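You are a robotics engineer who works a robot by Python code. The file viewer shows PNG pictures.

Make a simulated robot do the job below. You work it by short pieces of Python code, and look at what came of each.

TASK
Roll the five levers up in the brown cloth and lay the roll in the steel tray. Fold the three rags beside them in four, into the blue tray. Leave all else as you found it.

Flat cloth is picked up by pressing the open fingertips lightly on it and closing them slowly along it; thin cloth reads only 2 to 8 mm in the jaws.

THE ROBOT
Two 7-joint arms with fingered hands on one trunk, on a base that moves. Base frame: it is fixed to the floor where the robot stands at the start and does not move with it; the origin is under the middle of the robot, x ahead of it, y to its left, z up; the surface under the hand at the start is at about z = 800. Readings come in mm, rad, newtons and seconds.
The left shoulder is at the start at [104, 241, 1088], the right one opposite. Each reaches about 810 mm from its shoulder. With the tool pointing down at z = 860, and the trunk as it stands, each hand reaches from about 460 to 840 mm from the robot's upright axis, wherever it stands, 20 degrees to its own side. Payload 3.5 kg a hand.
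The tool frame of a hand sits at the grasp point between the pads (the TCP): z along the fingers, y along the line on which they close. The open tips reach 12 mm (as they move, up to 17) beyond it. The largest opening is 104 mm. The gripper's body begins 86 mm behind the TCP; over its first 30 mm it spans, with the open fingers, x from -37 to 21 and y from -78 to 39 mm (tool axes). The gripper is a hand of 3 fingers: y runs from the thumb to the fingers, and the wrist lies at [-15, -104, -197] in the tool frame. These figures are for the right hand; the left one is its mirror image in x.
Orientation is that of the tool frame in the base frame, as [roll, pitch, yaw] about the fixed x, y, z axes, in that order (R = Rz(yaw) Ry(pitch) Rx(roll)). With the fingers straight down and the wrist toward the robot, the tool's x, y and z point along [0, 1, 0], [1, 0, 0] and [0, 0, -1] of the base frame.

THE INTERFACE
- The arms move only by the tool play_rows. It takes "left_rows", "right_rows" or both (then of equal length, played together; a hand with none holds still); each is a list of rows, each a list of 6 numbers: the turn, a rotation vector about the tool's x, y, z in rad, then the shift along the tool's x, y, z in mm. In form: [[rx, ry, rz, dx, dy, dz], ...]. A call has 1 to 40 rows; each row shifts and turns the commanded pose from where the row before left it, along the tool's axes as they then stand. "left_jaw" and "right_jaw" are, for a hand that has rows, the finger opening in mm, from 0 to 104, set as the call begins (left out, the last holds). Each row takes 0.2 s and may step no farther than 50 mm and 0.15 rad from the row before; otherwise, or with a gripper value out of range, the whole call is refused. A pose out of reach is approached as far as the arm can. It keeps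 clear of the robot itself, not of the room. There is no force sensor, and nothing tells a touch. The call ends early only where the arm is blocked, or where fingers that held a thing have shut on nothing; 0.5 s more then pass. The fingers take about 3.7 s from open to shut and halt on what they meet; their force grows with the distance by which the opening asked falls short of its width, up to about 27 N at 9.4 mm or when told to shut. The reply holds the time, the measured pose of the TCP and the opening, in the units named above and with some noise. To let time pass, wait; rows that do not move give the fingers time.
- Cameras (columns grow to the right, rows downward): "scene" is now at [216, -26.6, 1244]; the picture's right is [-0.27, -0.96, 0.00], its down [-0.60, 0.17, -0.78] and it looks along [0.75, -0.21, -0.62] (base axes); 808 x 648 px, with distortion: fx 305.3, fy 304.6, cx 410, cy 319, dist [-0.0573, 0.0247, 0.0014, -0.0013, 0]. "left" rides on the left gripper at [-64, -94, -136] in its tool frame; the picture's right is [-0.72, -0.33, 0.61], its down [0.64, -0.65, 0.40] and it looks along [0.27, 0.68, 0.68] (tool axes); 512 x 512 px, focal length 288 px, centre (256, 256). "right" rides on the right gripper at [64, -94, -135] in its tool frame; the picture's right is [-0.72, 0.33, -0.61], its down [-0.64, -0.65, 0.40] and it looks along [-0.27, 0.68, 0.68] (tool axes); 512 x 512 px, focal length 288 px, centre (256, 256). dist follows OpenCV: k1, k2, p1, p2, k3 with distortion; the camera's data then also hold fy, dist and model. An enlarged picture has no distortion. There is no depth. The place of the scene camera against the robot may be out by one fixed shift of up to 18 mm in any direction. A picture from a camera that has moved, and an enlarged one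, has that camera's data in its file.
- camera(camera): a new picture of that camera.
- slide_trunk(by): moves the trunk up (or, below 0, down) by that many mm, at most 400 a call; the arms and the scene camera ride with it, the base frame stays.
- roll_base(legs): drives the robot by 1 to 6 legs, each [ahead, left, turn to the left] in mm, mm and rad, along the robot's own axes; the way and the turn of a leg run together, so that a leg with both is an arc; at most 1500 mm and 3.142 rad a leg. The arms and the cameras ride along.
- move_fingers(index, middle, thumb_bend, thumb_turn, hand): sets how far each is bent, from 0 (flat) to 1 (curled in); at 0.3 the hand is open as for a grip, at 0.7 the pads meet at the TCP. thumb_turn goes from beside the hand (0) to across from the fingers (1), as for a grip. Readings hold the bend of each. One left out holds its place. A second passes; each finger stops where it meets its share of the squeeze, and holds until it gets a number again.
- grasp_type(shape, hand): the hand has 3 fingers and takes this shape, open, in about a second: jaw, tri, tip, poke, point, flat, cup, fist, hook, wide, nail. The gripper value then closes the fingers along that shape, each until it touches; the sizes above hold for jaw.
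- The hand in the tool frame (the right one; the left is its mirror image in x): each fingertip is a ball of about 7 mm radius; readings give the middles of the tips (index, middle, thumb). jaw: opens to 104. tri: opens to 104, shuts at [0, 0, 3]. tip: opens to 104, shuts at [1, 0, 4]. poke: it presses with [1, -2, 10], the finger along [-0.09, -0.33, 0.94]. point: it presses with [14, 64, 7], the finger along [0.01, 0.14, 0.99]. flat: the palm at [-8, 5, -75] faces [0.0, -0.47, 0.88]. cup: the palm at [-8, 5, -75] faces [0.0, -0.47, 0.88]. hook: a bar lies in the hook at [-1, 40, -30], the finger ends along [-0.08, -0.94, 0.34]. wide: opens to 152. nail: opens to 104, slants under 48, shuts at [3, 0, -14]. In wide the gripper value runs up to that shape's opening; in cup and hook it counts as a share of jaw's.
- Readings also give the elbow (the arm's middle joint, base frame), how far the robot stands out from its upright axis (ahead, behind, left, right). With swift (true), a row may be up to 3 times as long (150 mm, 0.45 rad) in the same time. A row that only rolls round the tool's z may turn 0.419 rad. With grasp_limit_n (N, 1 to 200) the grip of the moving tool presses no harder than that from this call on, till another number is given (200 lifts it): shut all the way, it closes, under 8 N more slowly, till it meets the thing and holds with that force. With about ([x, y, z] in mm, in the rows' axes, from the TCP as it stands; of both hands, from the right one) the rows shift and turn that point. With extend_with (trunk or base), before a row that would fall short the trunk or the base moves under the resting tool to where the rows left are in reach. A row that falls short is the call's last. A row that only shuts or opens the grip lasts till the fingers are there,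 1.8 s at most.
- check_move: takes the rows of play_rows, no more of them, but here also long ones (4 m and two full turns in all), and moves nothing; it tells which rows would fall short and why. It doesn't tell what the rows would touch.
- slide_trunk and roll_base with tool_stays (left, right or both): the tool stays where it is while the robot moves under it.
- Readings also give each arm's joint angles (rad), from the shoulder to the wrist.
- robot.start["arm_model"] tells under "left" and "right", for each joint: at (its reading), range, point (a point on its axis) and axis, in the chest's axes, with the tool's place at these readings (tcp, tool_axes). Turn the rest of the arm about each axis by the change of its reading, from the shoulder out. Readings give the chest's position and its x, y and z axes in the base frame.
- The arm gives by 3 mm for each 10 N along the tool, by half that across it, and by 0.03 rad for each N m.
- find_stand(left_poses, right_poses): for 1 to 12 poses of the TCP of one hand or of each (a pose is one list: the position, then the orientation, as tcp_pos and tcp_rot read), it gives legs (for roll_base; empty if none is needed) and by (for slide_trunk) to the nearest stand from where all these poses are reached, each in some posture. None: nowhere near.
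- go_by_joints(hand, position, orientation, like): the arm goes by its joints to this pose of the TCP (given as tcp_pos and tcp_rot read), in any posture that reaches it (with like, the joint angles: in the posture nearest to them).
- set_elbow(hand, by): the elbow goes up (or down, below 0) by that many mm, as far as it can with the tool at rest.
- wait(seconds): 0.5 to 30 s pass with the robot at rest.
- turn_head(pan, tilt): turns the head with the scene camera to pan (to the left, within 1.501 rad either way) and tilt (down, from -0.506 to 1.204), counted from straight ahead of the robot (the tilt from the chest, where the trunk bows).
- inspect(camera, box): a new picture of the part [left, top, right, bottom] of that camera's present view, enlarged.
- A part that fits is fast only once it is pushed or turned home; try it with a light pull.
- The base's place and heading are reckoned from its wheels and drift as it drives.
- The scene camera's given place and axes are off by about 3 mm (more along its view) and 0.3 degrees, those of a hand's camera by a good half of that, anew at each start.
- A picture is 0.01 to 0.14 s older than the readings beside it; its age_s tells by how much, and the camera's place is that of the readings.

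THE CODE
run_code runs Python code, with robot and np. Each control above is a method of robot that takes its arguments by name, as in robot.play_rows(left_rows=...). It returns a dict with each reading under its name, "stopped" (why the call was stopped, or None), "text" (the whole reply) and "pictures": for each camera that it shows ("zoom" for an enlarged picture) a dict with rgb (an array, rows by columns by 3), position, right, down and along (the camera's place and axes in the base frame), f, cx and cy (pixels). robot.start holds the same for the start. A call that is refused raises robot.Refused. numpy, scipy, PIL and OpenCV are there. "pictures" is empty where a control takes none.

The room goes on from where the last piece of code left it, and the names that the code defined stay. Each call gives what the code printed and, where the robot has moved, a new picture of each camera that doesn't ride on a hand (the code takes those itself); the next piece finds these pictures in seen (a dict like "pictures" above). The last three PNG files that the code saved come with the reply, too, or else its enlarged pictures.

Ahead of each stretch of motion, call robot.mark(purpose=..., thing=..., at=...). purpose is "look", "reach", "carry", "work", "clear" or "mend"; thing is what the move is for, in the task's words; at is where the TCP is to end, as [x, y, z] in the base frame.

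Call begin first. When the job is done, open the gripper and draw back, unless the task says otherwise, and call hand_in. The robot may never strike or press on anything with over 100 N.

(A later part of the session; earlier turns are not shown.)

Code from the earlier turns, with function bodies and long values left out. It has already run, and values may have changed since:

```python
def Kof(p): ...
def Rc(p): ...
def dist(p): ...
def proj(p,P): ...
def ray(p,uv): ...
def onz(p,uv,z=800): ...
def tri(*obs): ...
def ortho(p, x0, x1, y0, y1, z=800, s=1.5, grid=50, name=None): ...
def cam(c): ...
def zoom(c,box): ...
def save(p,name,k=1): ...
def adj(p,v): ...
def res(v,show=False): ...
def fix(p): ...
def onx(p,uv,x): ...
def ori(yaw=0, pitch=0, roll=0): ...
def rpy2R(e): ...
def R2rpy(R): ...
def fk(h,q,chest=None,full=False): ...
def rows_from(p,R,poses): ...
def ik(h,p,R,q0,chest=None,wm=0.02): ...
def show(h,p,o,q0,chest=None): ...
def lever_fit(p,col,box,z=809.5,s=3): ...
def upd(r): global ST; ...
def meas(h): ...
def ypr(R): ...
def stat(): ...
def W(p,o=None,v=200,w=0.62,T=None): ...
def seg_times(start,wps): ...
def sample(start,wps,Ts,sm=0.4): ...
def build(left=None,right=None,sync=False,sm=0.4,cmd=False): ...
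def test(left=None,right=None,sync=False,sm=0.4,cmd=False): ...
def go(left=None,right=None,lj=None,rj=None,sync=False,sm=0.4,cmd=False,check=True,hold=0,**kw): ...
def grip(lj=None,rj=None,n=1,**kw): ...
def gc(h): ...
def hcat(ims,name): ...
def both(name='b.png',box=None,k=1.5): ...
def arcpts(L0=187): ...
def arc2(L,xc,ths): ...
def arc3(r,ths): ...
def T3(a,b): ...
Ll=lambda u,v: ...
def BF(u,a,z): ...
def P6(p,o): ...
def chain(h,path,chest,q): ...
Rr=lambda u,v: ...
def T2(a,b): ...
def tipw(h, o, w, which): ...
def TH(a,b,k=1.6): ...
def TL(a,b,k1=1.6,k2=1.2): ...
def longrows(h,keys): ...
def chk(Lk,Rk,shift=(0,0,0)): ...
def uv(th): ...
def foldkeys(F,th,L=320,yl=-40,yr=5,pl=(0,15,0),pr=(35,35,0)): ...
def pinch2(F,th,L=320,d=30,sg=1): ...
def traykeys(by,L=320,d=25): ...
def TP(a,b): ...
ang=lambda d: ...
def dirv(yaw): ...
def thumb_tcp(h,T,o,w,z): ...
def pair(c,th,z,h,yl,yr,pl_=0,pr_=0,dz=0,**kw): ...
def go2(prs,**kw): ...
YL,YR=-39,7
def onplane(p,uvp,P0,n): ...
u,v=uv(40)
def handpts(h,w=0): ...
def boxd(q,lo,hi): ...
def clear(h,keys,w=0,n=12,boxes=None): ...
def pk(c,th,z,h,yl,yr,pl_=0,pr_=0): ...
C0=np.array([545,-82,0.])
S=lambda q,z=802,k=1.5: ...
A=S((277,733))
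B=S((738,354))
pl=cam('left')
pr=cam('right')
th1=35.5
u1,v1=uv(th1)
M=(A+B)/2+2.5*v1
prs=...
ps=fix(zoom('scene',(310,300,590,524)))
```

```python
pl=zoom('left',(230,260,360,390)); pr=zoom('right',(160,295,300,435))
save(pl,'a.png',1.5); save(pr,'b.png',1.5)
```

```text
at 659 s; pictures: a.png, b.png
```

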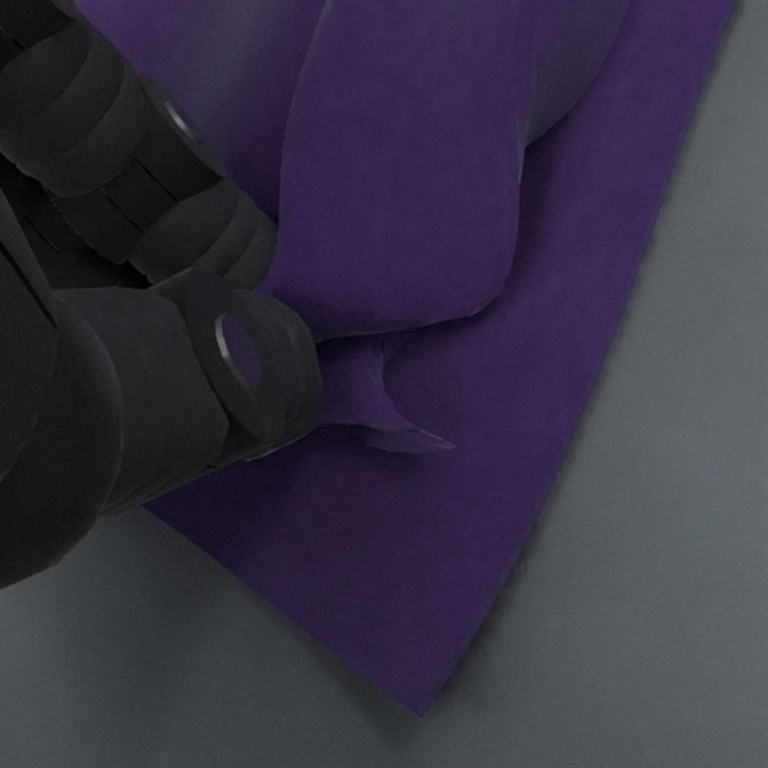

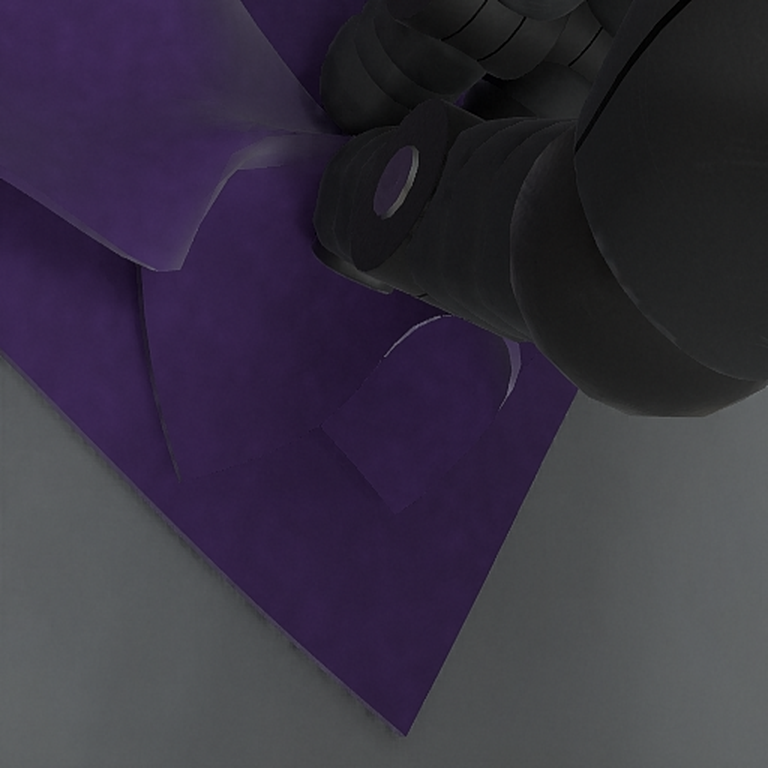

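```python
robot.mark(purpose='clear',thing='purple rag (first fold let go)',at=[495,68,860])
pL,pR=meas('left')[0],meas('right')[0]
oL,oR=(th1+YL,0),(th1+YR,0)
go(left=[W(pL-15*dirv(oL[0])+[0,0,-1],oL,T=1.1),W(pL-20*dirv(oL[0])+[5,30,55],(oL[0]-12,0),v=110)],right=[W(pR-15*dirv(oR[0])+[0,0,-2],oR,T=1.1),W(pR-22*dirv(oR[0])+[-15,0,55],(oR[0]-12,0),v=110)],lj=44,rj=44,sync=True,sm=0.2)
ps=fix(zoom('scene',(310,300,590,524))); save(ps,'b.png',1.5)
both('a.png')
```

```text
left at [494.5  99.6 871.9] [-15.6  -0.   -0.2] err [-0.6  0.2 -0.3] w 43.1 tips [[-6.1, 28.2, 4.2], [11.4, 29.4, 4.4], [0.0, -30.1, 2.2]]
right at [ 627.3 -152.2  872.9] [30.8 -0.2 -0.2] err [ 0.2 -0.5 -0.5] w 44.0 tips [[6.6, 28.7, 3.9], [-10.5, 29.1, 3.7], [0.1, -30.0, 3.0]]
["left joints allow a turn about the tool's z of: [6.109, -1.571]", "right joints allow a turn about the tool's z of: [2.793, -2.094]"]
at 661 s; pictures: scene, b.png, a.png
```

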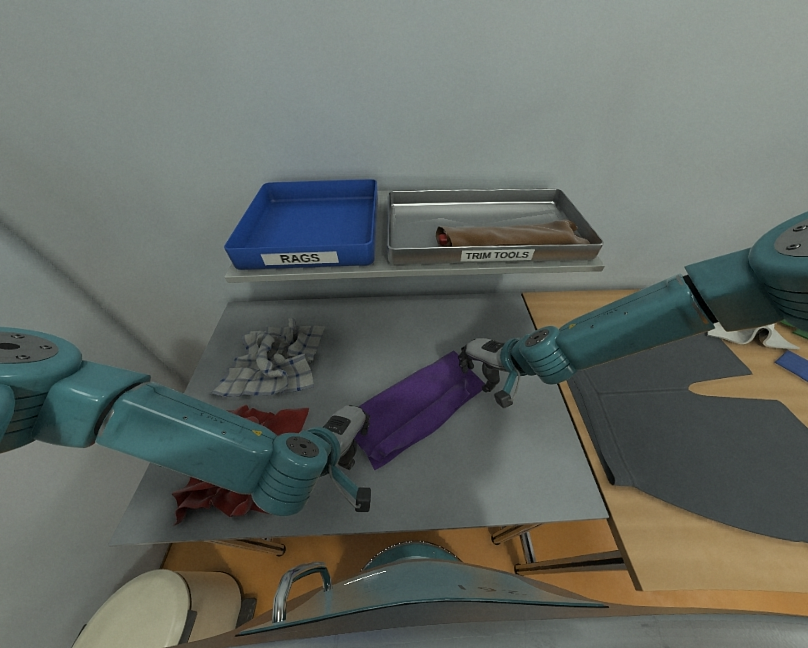

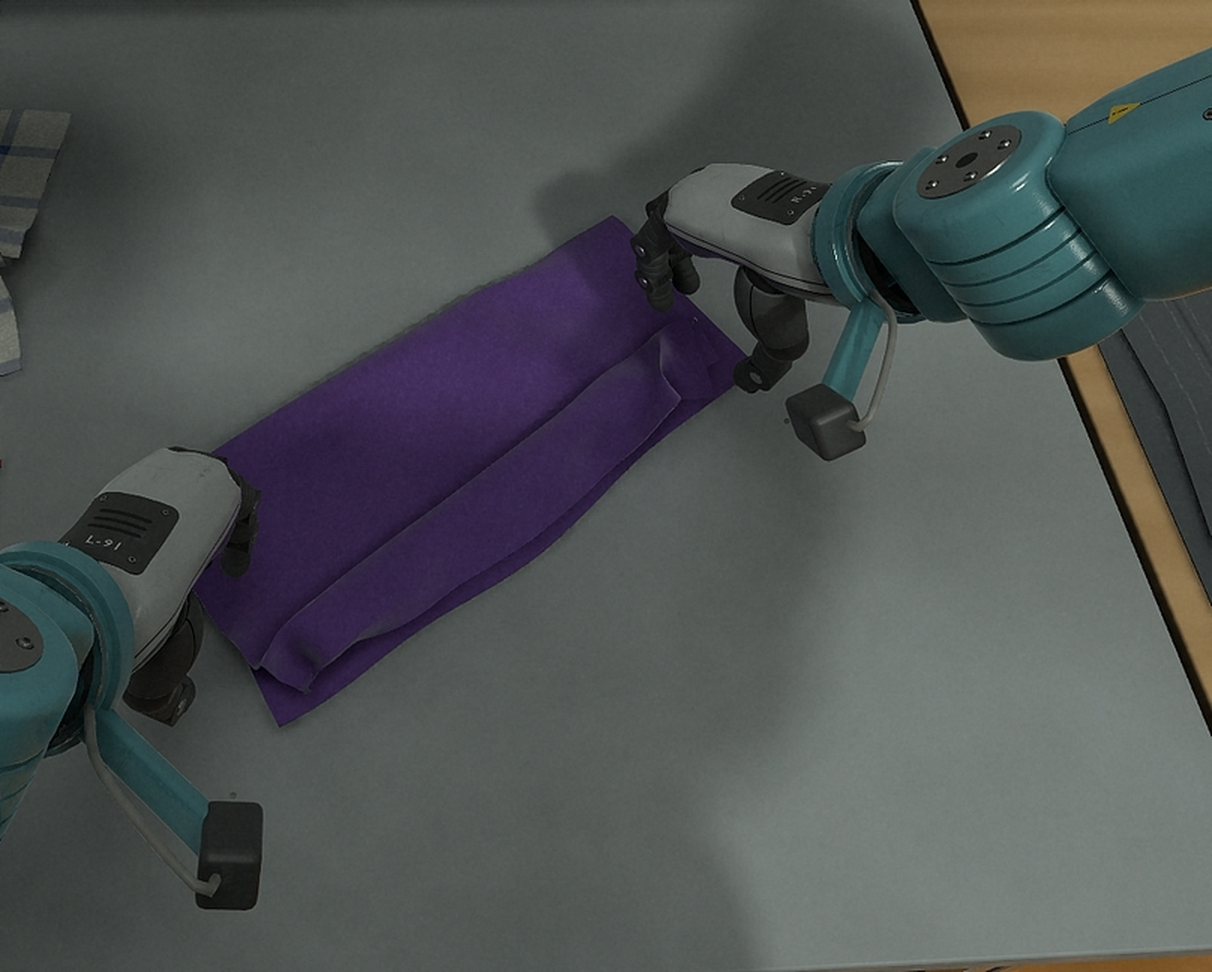

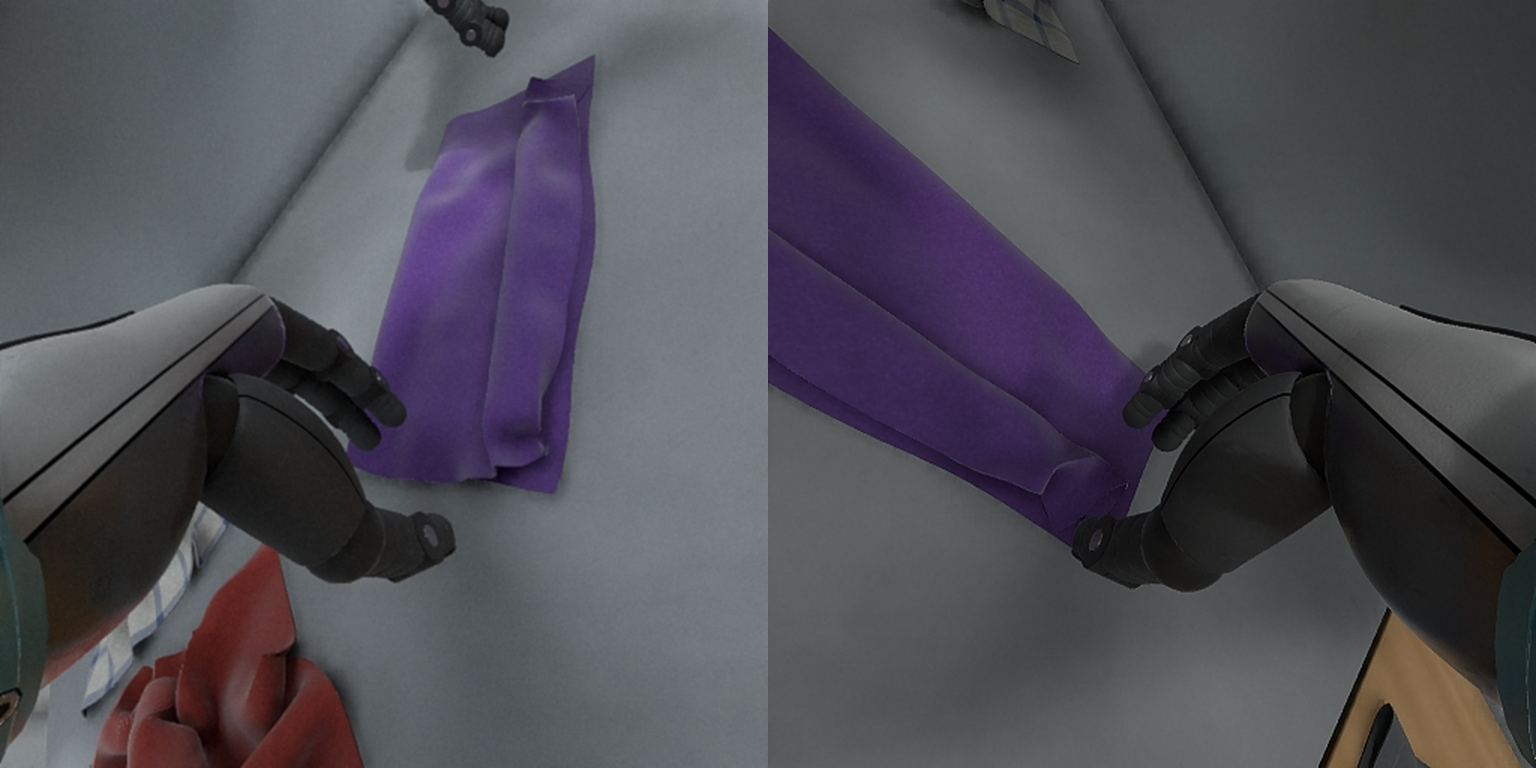

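```python
pl=cam('left'); pr=cam('right')
A=(S((280,726))+onz(pl,np.array((556,493))/1.5,802)[0])/2; B=onz(pl,np.array((594,56))/1.5,802)[0]
print(A,B,ang(A-B)-90,np.linalg.norm(A-B))
def UV(P): return (round((P-A)@u1),round((P-A)@v1),round(P[2]))
print('B',UV(B))
for n,a,b in [('Ltip',(547,452),(306,692)),('Lridge',(497,467),(262,665)),('Rhem',(576,98),(680,398)),('Rridge',(527,100),(662,335)),('foldR',(447,124),(612,215))]:
    P,e=tri((pl,np.array(a)/1.5),(ps,np.array(b)/1.5)); print(n,UV(P),e)
print('Rtip',UV(S((710,397),804)),'foldL',UV(onz(pl,np.array((350,465))/1.5,806)[0]))
pl2=zoom('left',(290,250,390,350)); save(pl2,'a.png',1.5)
pr2=zoom('right',(160,270,270,380)); save(pr2,'b.png',1.5)
```

```text
[468.5  70.1 802. ] [ 642.1 -190.2  802. ] 33.702748438919215 312.8869230204666
B (-10, -313, 802)
Ltip (1, -16, 815) [0.3 0.3]
Lridge (21, -6, 823) [0. 0.]
Rhem (-2, -263, 811) [0.2 0.2]
Rridge (31, -281, 814) [0.7 0.7]
foldR (112, -322, 805) [0.3 0.3]
Rtip (-10, -279, 804) foldL (133, -8, 806)
at 661 s; pictures: a.png, b.png
```

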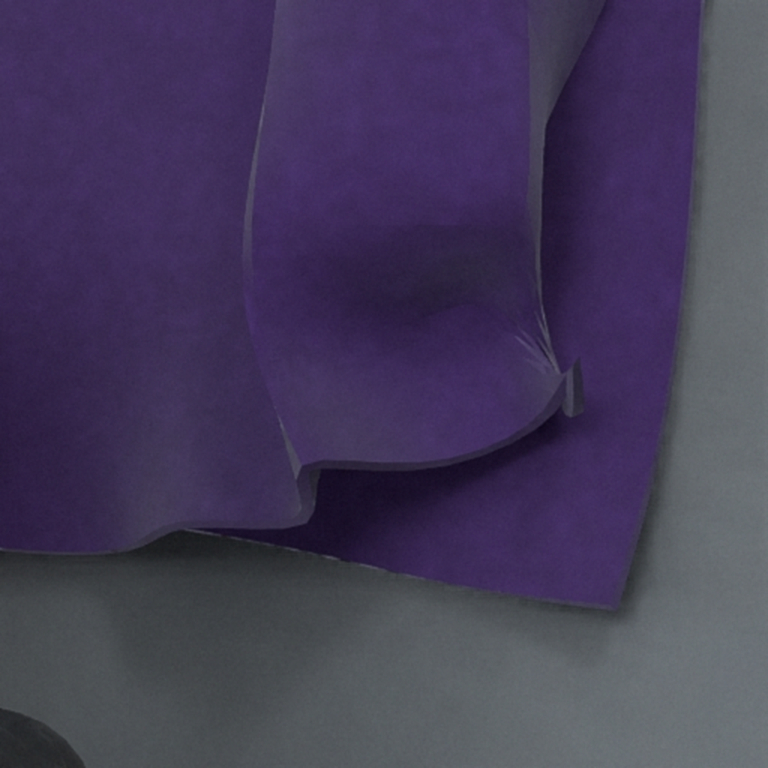

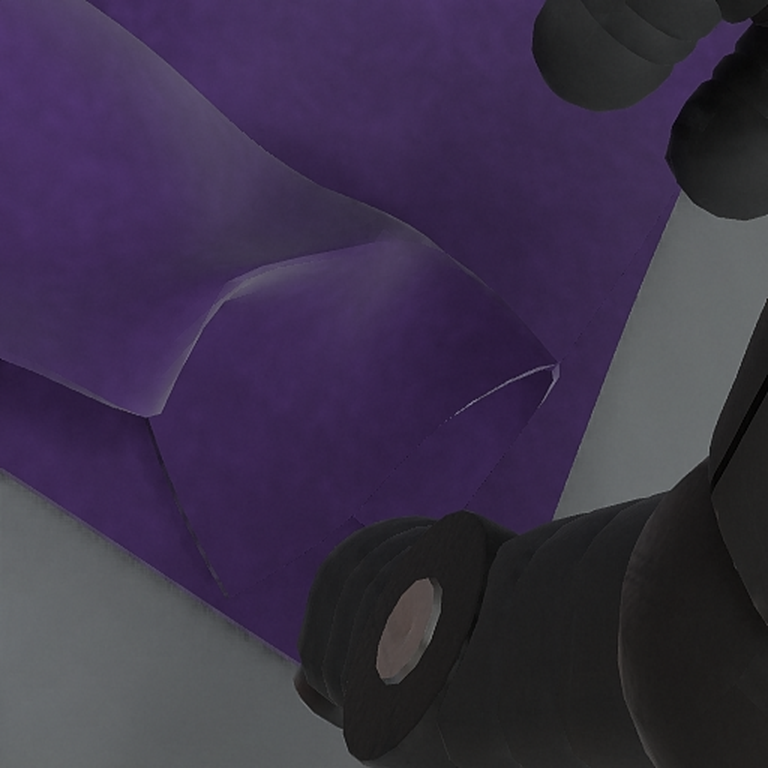

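```python
ortho(ps,430,790,-230,190,z=806,s=2.6,grid=50,name='c.png')
for q in [(275,645),(300,615),(330,585),(440,505),(560,408),(630,358),(662,335)]:
    print(q,UV(S(q,812)),UV(S(q,820)))
for q in [(300,465),(250,280),(272,30)]: print('L',UV(onz(pl2,np.array(q)/1.5,815)[0]),UV(onz(pl2,np.array(q)/1.5,823)[0]))
for q in [(555,370),(400,230),(250,135),(90,0),(230,598),(158,415)]: print('R',UV(onz(pr2,np.array(q)/1.5,808)[0]),UV(onz(pr2,np.array(q)/1.5,815)[0]))
```

```text
(275, 645) (28, -17, 812) (25, -16, 820)
(300, 615) (32, -34, 812) (29, -33, 820)
(330, 585) (35, -54, 812) (32, -53, 820)
(440, 505) (32, -122, 812) (30, -120, 820)
(560, 408) (34, -207, 812) (31, -204, 820)
(630, 358) (32, -258, 812) (29, -254, 820)
(662, 335) (31, -282, 812) (28, -278, 820)
L (27, -9, 815) (23, -7, 823)
L (34, -28, 815) (30, -25, 823)
L (35, -55, 815) (31, -51, 823)
R (30, -307, 808) (26, -303, 815)
R (34, -281, 808) (30, -278, 815)
R (34, -259, 808) (29, -257, 815)
R (36, -235, 808) (32, -234, 815)
R (-13, -280, 808) (-16, -277, 815)
R (-1, -264, 808) (-4, -262, 815)
at 661 s; pictures: c.png
```

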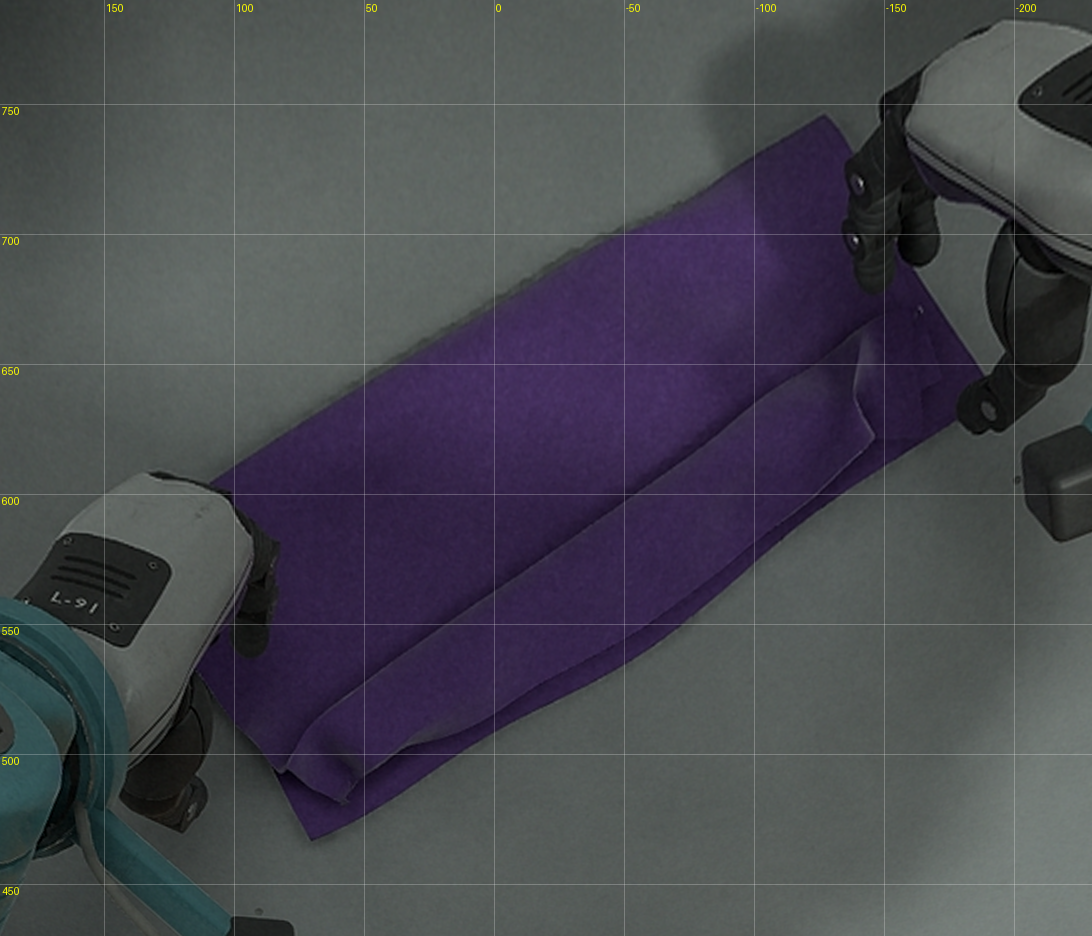

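```python
def P1(a,b,z): q=A+a*u1+b*v1; return np.array([q[0],q[1],z])
oL=(24,0); oR=(36,0)
robot.mark(purpose='mend',thing='purple rag (pleat taken up to reset the first fold)',at=[float(x) for x in P1(18,-27,817)])
go(left=[W(P1(32,-28,845),oL,v=110),W(P1(32,-28,817),oL,v=50)],right=[W(P1(30,-287,845),oR,v=110),W(P1(30,-287,817),oR,v=50)],lj=34,rj=34,sync=True,sm=0.25)
both('a.png',(130,200,370,440))
go(left=[W(P1(21,-26,817),oL,T=1.3)],right=[W(P1(17,-287,817),oR,T=1.3)],lj=0,rj=0,cmd=True,hold=2,grasp_limit_n=18)
both('b.png',(130,200,370,440))
```

```text
left at [512.   65.5 817.1] [23.7 -0.1 -0.1] err [ 1.2 -0.3  0.1] w 33.7 tips [[-5.4, 23.5, 4.4], [10.4, 24.4, 3.9], [-0.2, -25.0, 3.3]]
right at [ 659.5 -146.   816.9] [35.6  0.3  0.3] err [-0.1  0.2 -0.1] w 34.1 tips [[6.1, 23.5, 3.7], [-11.6, 24.1, 4.3], [-0.6, -24.3, 3.3]]
["left joints allow a turn about the tool's z of: [6.283, -1.396]", "right joints allow a turn about the tool's z of: [2.269, -1.222]"]
left at [502.   61.5 817.1] [23.7 -0.1 -0.1] err [1.3 0.4 0.1] w 0.0 tips [[-6.8, 4.2, 4.6], [11.5, 2.4, 4.1], [1.6, -7.0, 4.3]]
right at [ 649.3 -152.3  818.2] [35.6  0.5  0.3] err [0.3 1.4 1.2] w 0.0 tips [[3.1, 6.6, 4.8], [-11.6, 3.7, 4.3], [-0.6, -6.1, 3.7]]
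["left joints allow a turn about the tool's z of: [6.283, -1.222]", "right joints allow a turn about the tool's z of: [2.443, -1.222]"]
at 668 s; pictures: scene, a.png, b.png
```

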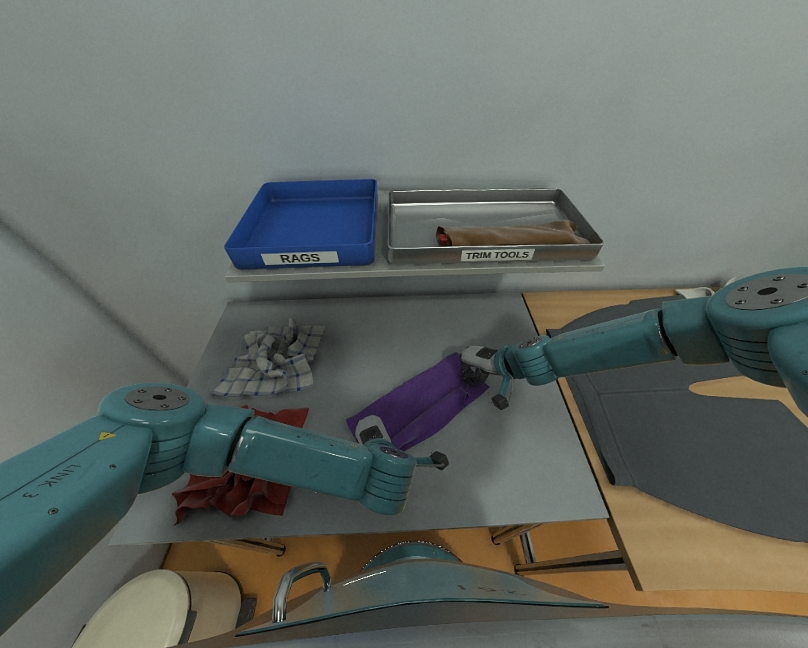

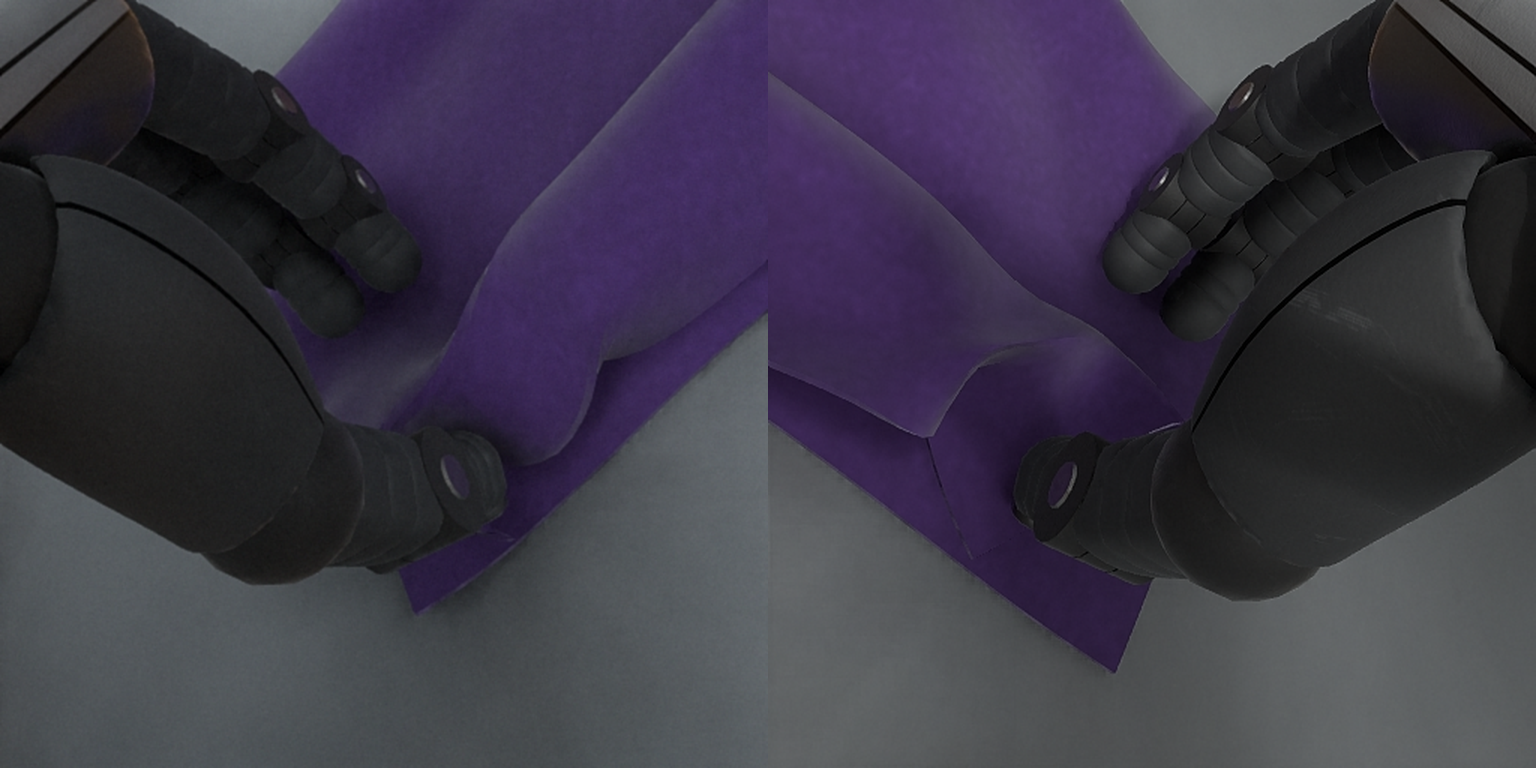

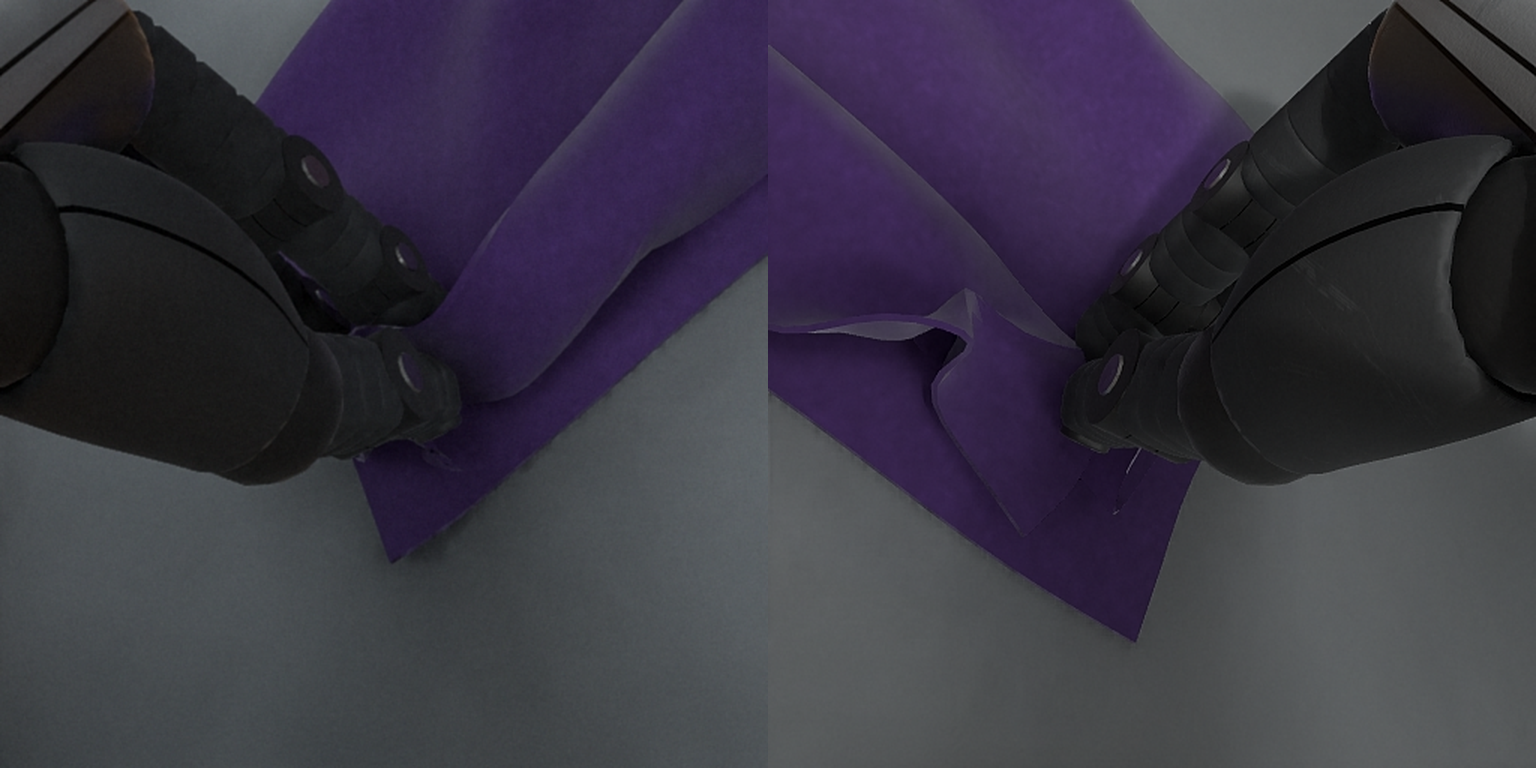

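```python
robot.mark(purpose='mend',thing='purple rag (first fold reset at the middle)',at=[float(x) for x in P1(170,-26,903)])
go(left=[W(P1(35,-26,848),(24,0),v=70),W(P1(100,-26,890),(24,6),v=120),W(P1(172,-27,903),(24,14),v=110)],
   right=[W(P1(30,-287,848),(36,4),v=70),W(P1(92,-288,890),(38,18),v=120),W(P1(163,-289,900),(40,34),v=110)],sync=True,cmd=True)
ps=fix(zoom('scene',(310,300,590,524))); save(ps,'b.png',1.5)
both('a.png')
```

```text
left at [625.4 148.1 902.9] [23.9 14.2  0.1] err [ 1.2  0.1 -0.1] w 0.0 tips [[-8.1, 4.1, 4.7], [11.5, 2.4, 4.1], [0.9, -5.9, 4.2]]
right at [769.4 -71.2 899.9] [39.9 34.1 -0.1] err [ 0.4 -0.6 -0.1] w 0.0 tips [[3.0, 6.1, 4.7], [-11.6, 3.7, 4.3], [-0.6, -6.1, 3.7]]
["left joints allow a turn about the tool's z of: [1.745, -1.222]", "right joints allow a turn about the tool's z of: [2.793, -0.873]"]
at 671 s; pictures: scene, b.png, a.png
```

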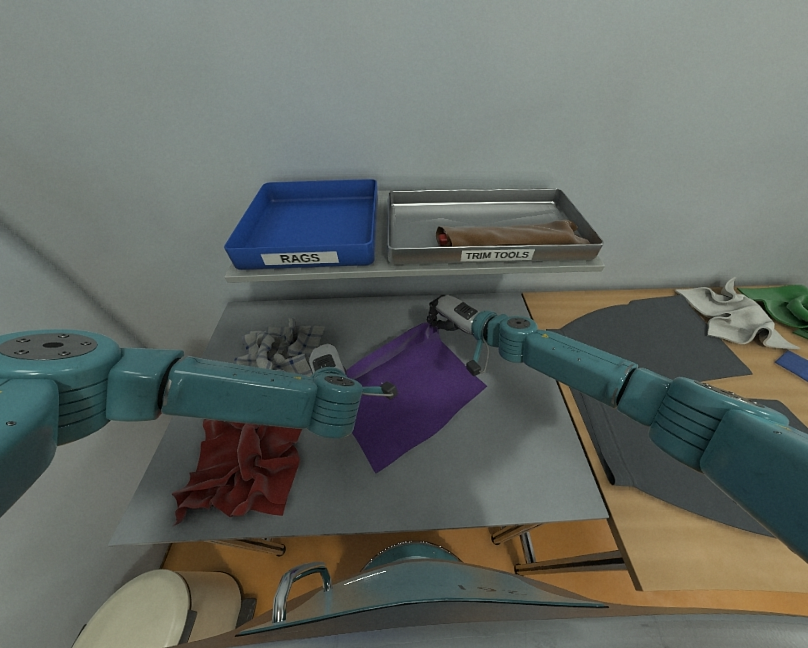

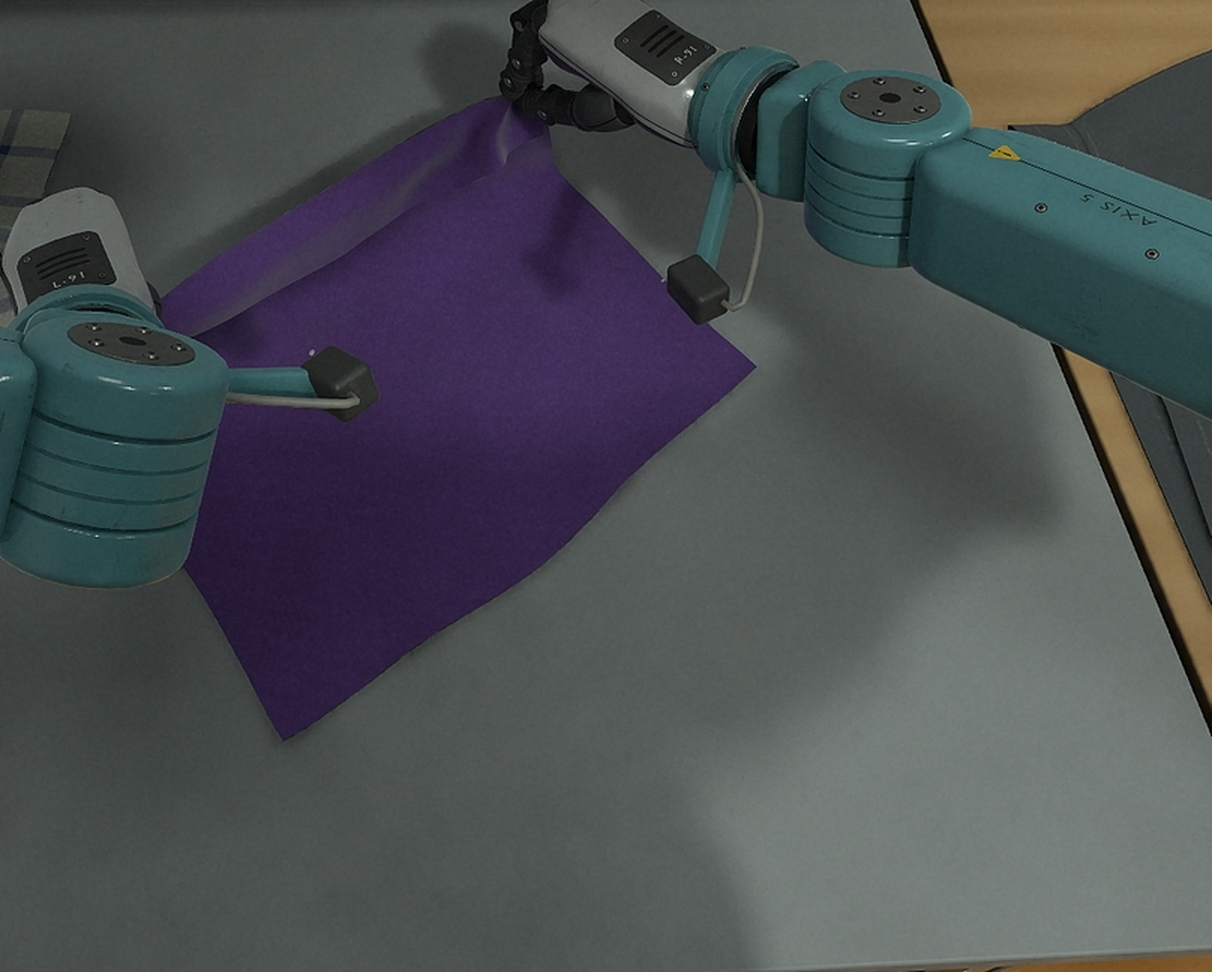

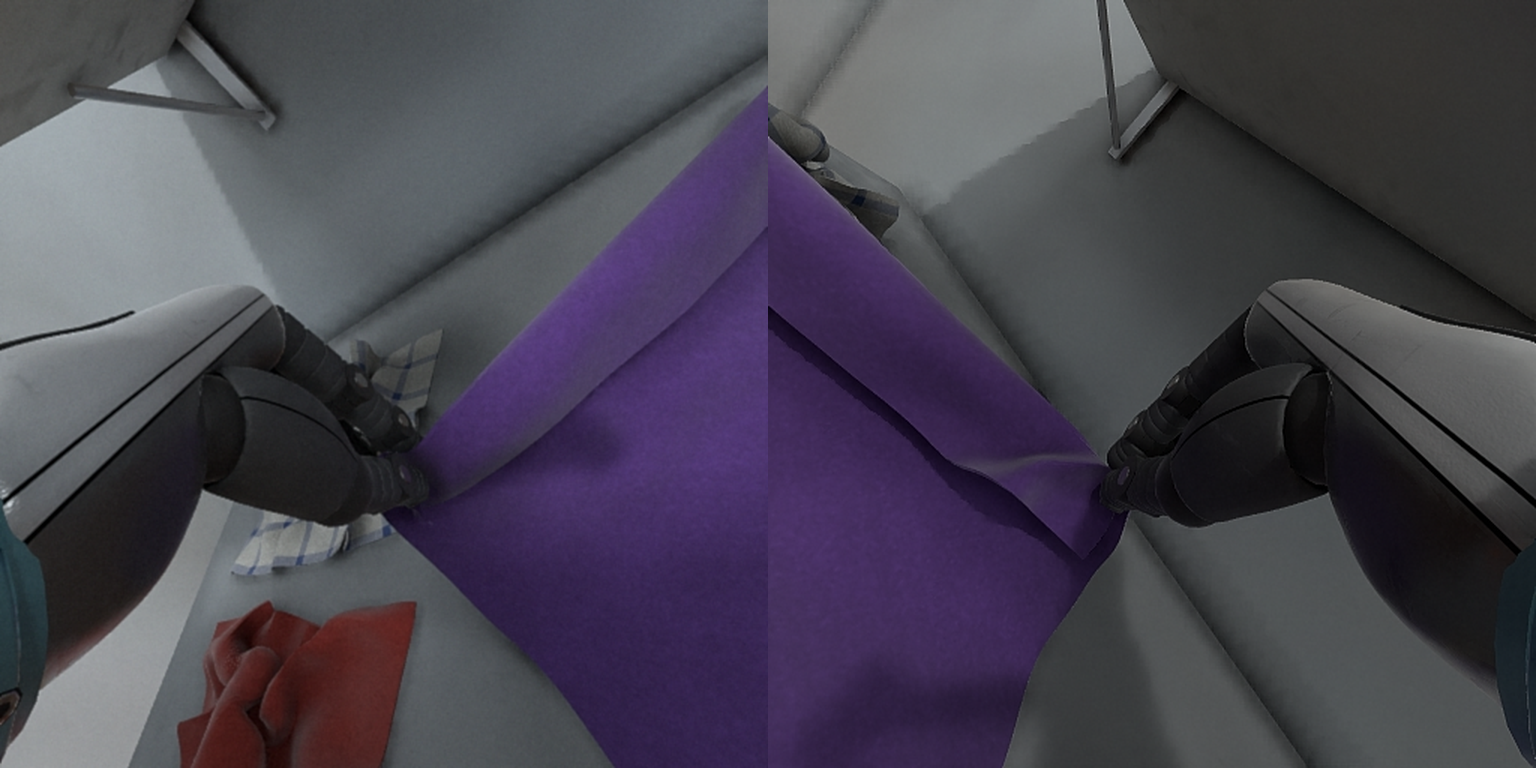

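```python
A=S((283,740)); B=S((756,367)); th1=ang(A-B)-90; u1,v1=uv(th1); print(A,B,th1,UV(B),UV(S((560,178))),UV(meas('left')[0]),UV(meas('right')[0]))
robot.mark(purpose='work',thing='purple rag (first fold: edge toward edge)',at=[float(x) for x in P1(70,-24,832)])
go(left=[W(P1(128,-24,880),(26,8),v=100),W(P1(88,-24,852),(28,2),v=90),W(P1(70,-24,832),(28,0),v=60)],
   right=[W(P1(128,-286,880),(38,20),v=100),W(P1(88,-286,852),(35,6),v=90),W(P1(70,-286,832),(33,0),v=60)],sync=True,cmd=True)
ps=fix(zoom('scene',(310,300,590,524)))
ortho(ps,430,810,-230,200,z=806,s=2.5,grid=50,name='c.png')
both('a.png')
```

```text
[461.8  68.5 802. ] [ 640.2 -193.3  802. ] 34.27629040508572 (0, -317, 802) (167, -317, 802) (180, -26, 903) (176, -289, 900)
left at [533.6  87.9 831.6] [27.9  0.1  0.1] err [ 0.5 -0.2 -0.4] w 0.0 tips [[-8.1, 4.1, 4.7], [11.5, 2.4, 4.1], [0.9, -5.9, 4.2]]
right at [ 680.2 -128.2  831.7] [32.8  0.3  0.1] err [-0.5  0.2 -0.3] w 0.0 tips [[3.0, 6.1, 4.7], [-11.6, 3.7, 4.3], [-0.6, -6.1, 3.7]]
["left joints allow a turn about the tool's z of: [6.283, -1.222]", "right joints allow a turn about the tool's z of: [2.094, -1.047]"]
at 674 s; pictures: scene, c.png, a.png
```

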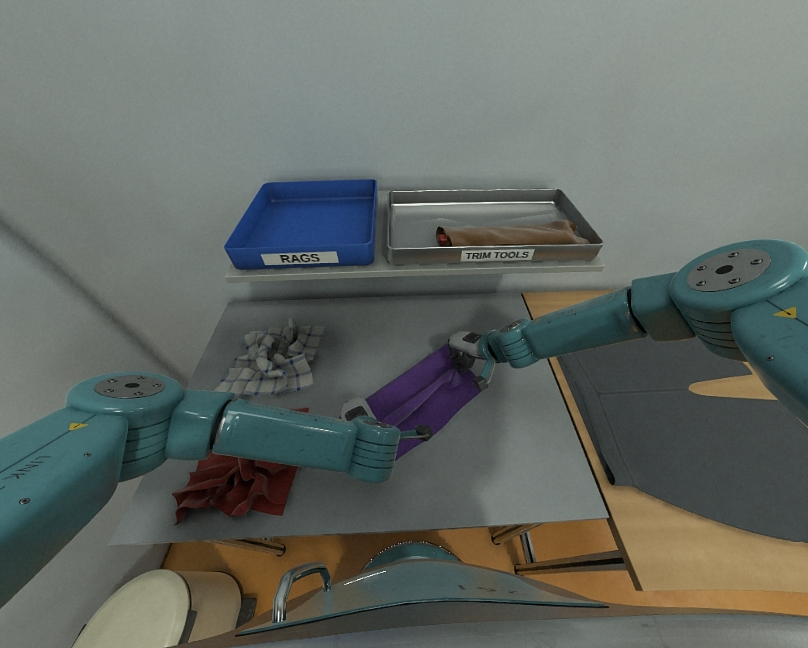

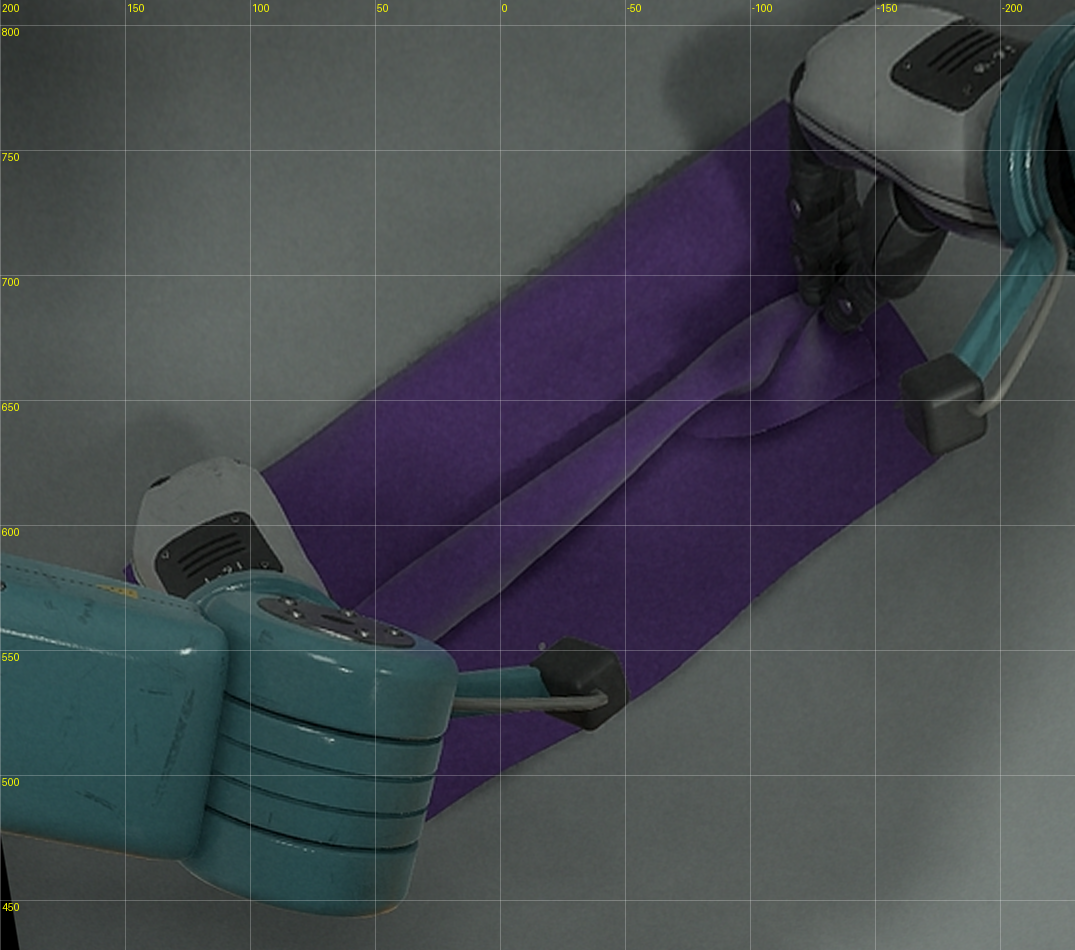

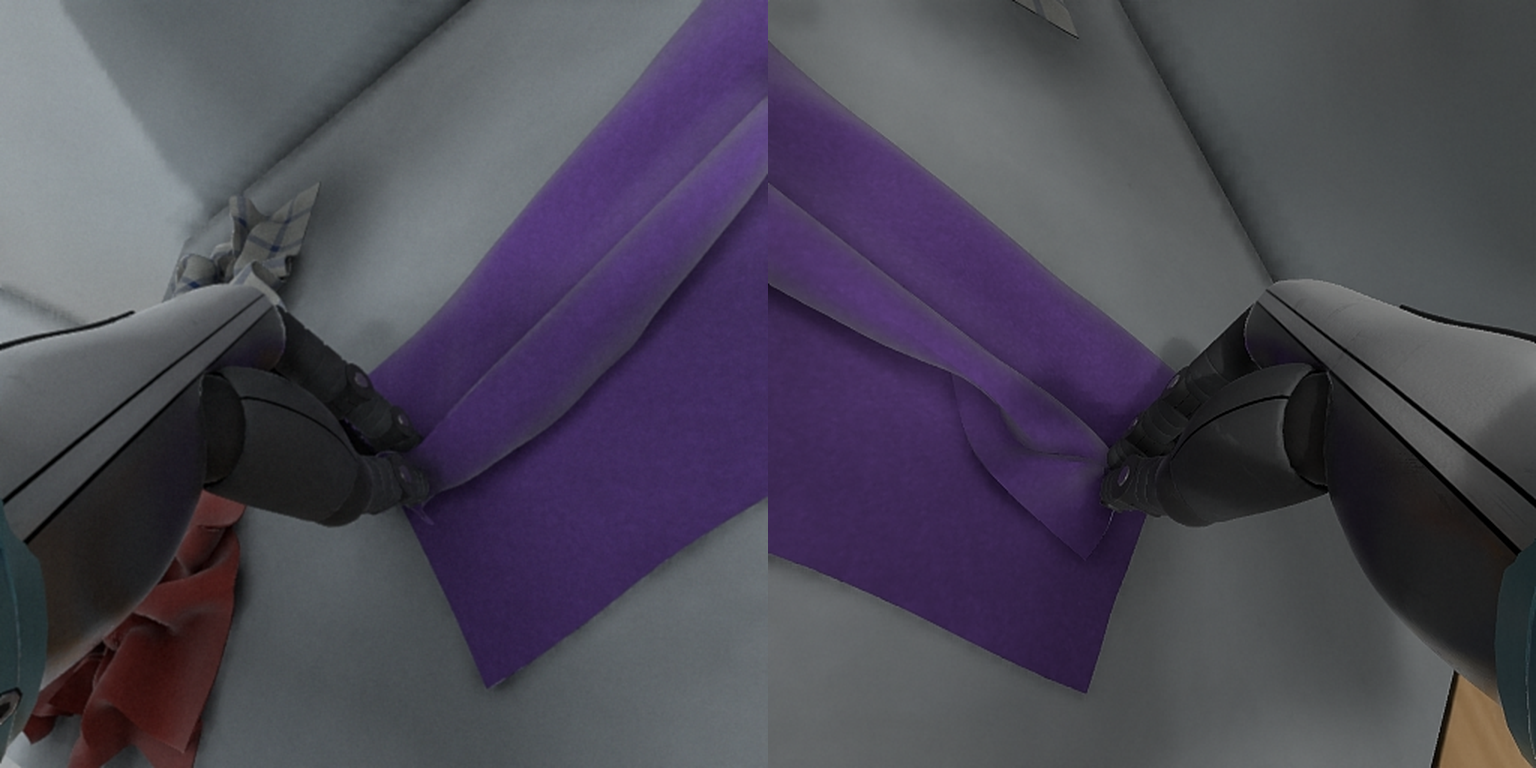

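```python
robot.mark(purpose='mend',thing='purple rag (hem freed)',at=[float(x) for x in P1(108,-23,858)])
go(left=[W(P1(108,-22,858),(30,-8),v=70)],right=[W(P1(98,-287,858),(33,-8),v=70)],sync=True,cmd=True)
ps=fix(zoom('scene',(310,300,590,524)))
ortho(ps,430,810,-230,200,z=806,s=2.5,grid=50,name='c.png')
both('a.png')
```

```text
left at [563.7 111.5 857.8] [29.9 -7.9 -0.1] err [ 0.3  0.3 -0.2] w 0.0 tips [[-7.6, 5.1, 5.3], [11.5, 2.4, 4.1], [1.1, -6.4, 3.1]]
right at [ 703.5 -113.4  857.5] [32.9 -8.   0.2] err [-0.9  0.  -0.5] w 0.0 tips [[3.0, 6.1, 4.7], [-11.6, 3.7, 4.3], [-0.6, -6.1, 3.7]]
["left joints allow a turn about the tool's z of: [1.745, -1.571]", "right joints allow a turn about the tool's z of: [0.0, 0.0]"]
at 675 s; pictures: scene, c.png, a.png
```

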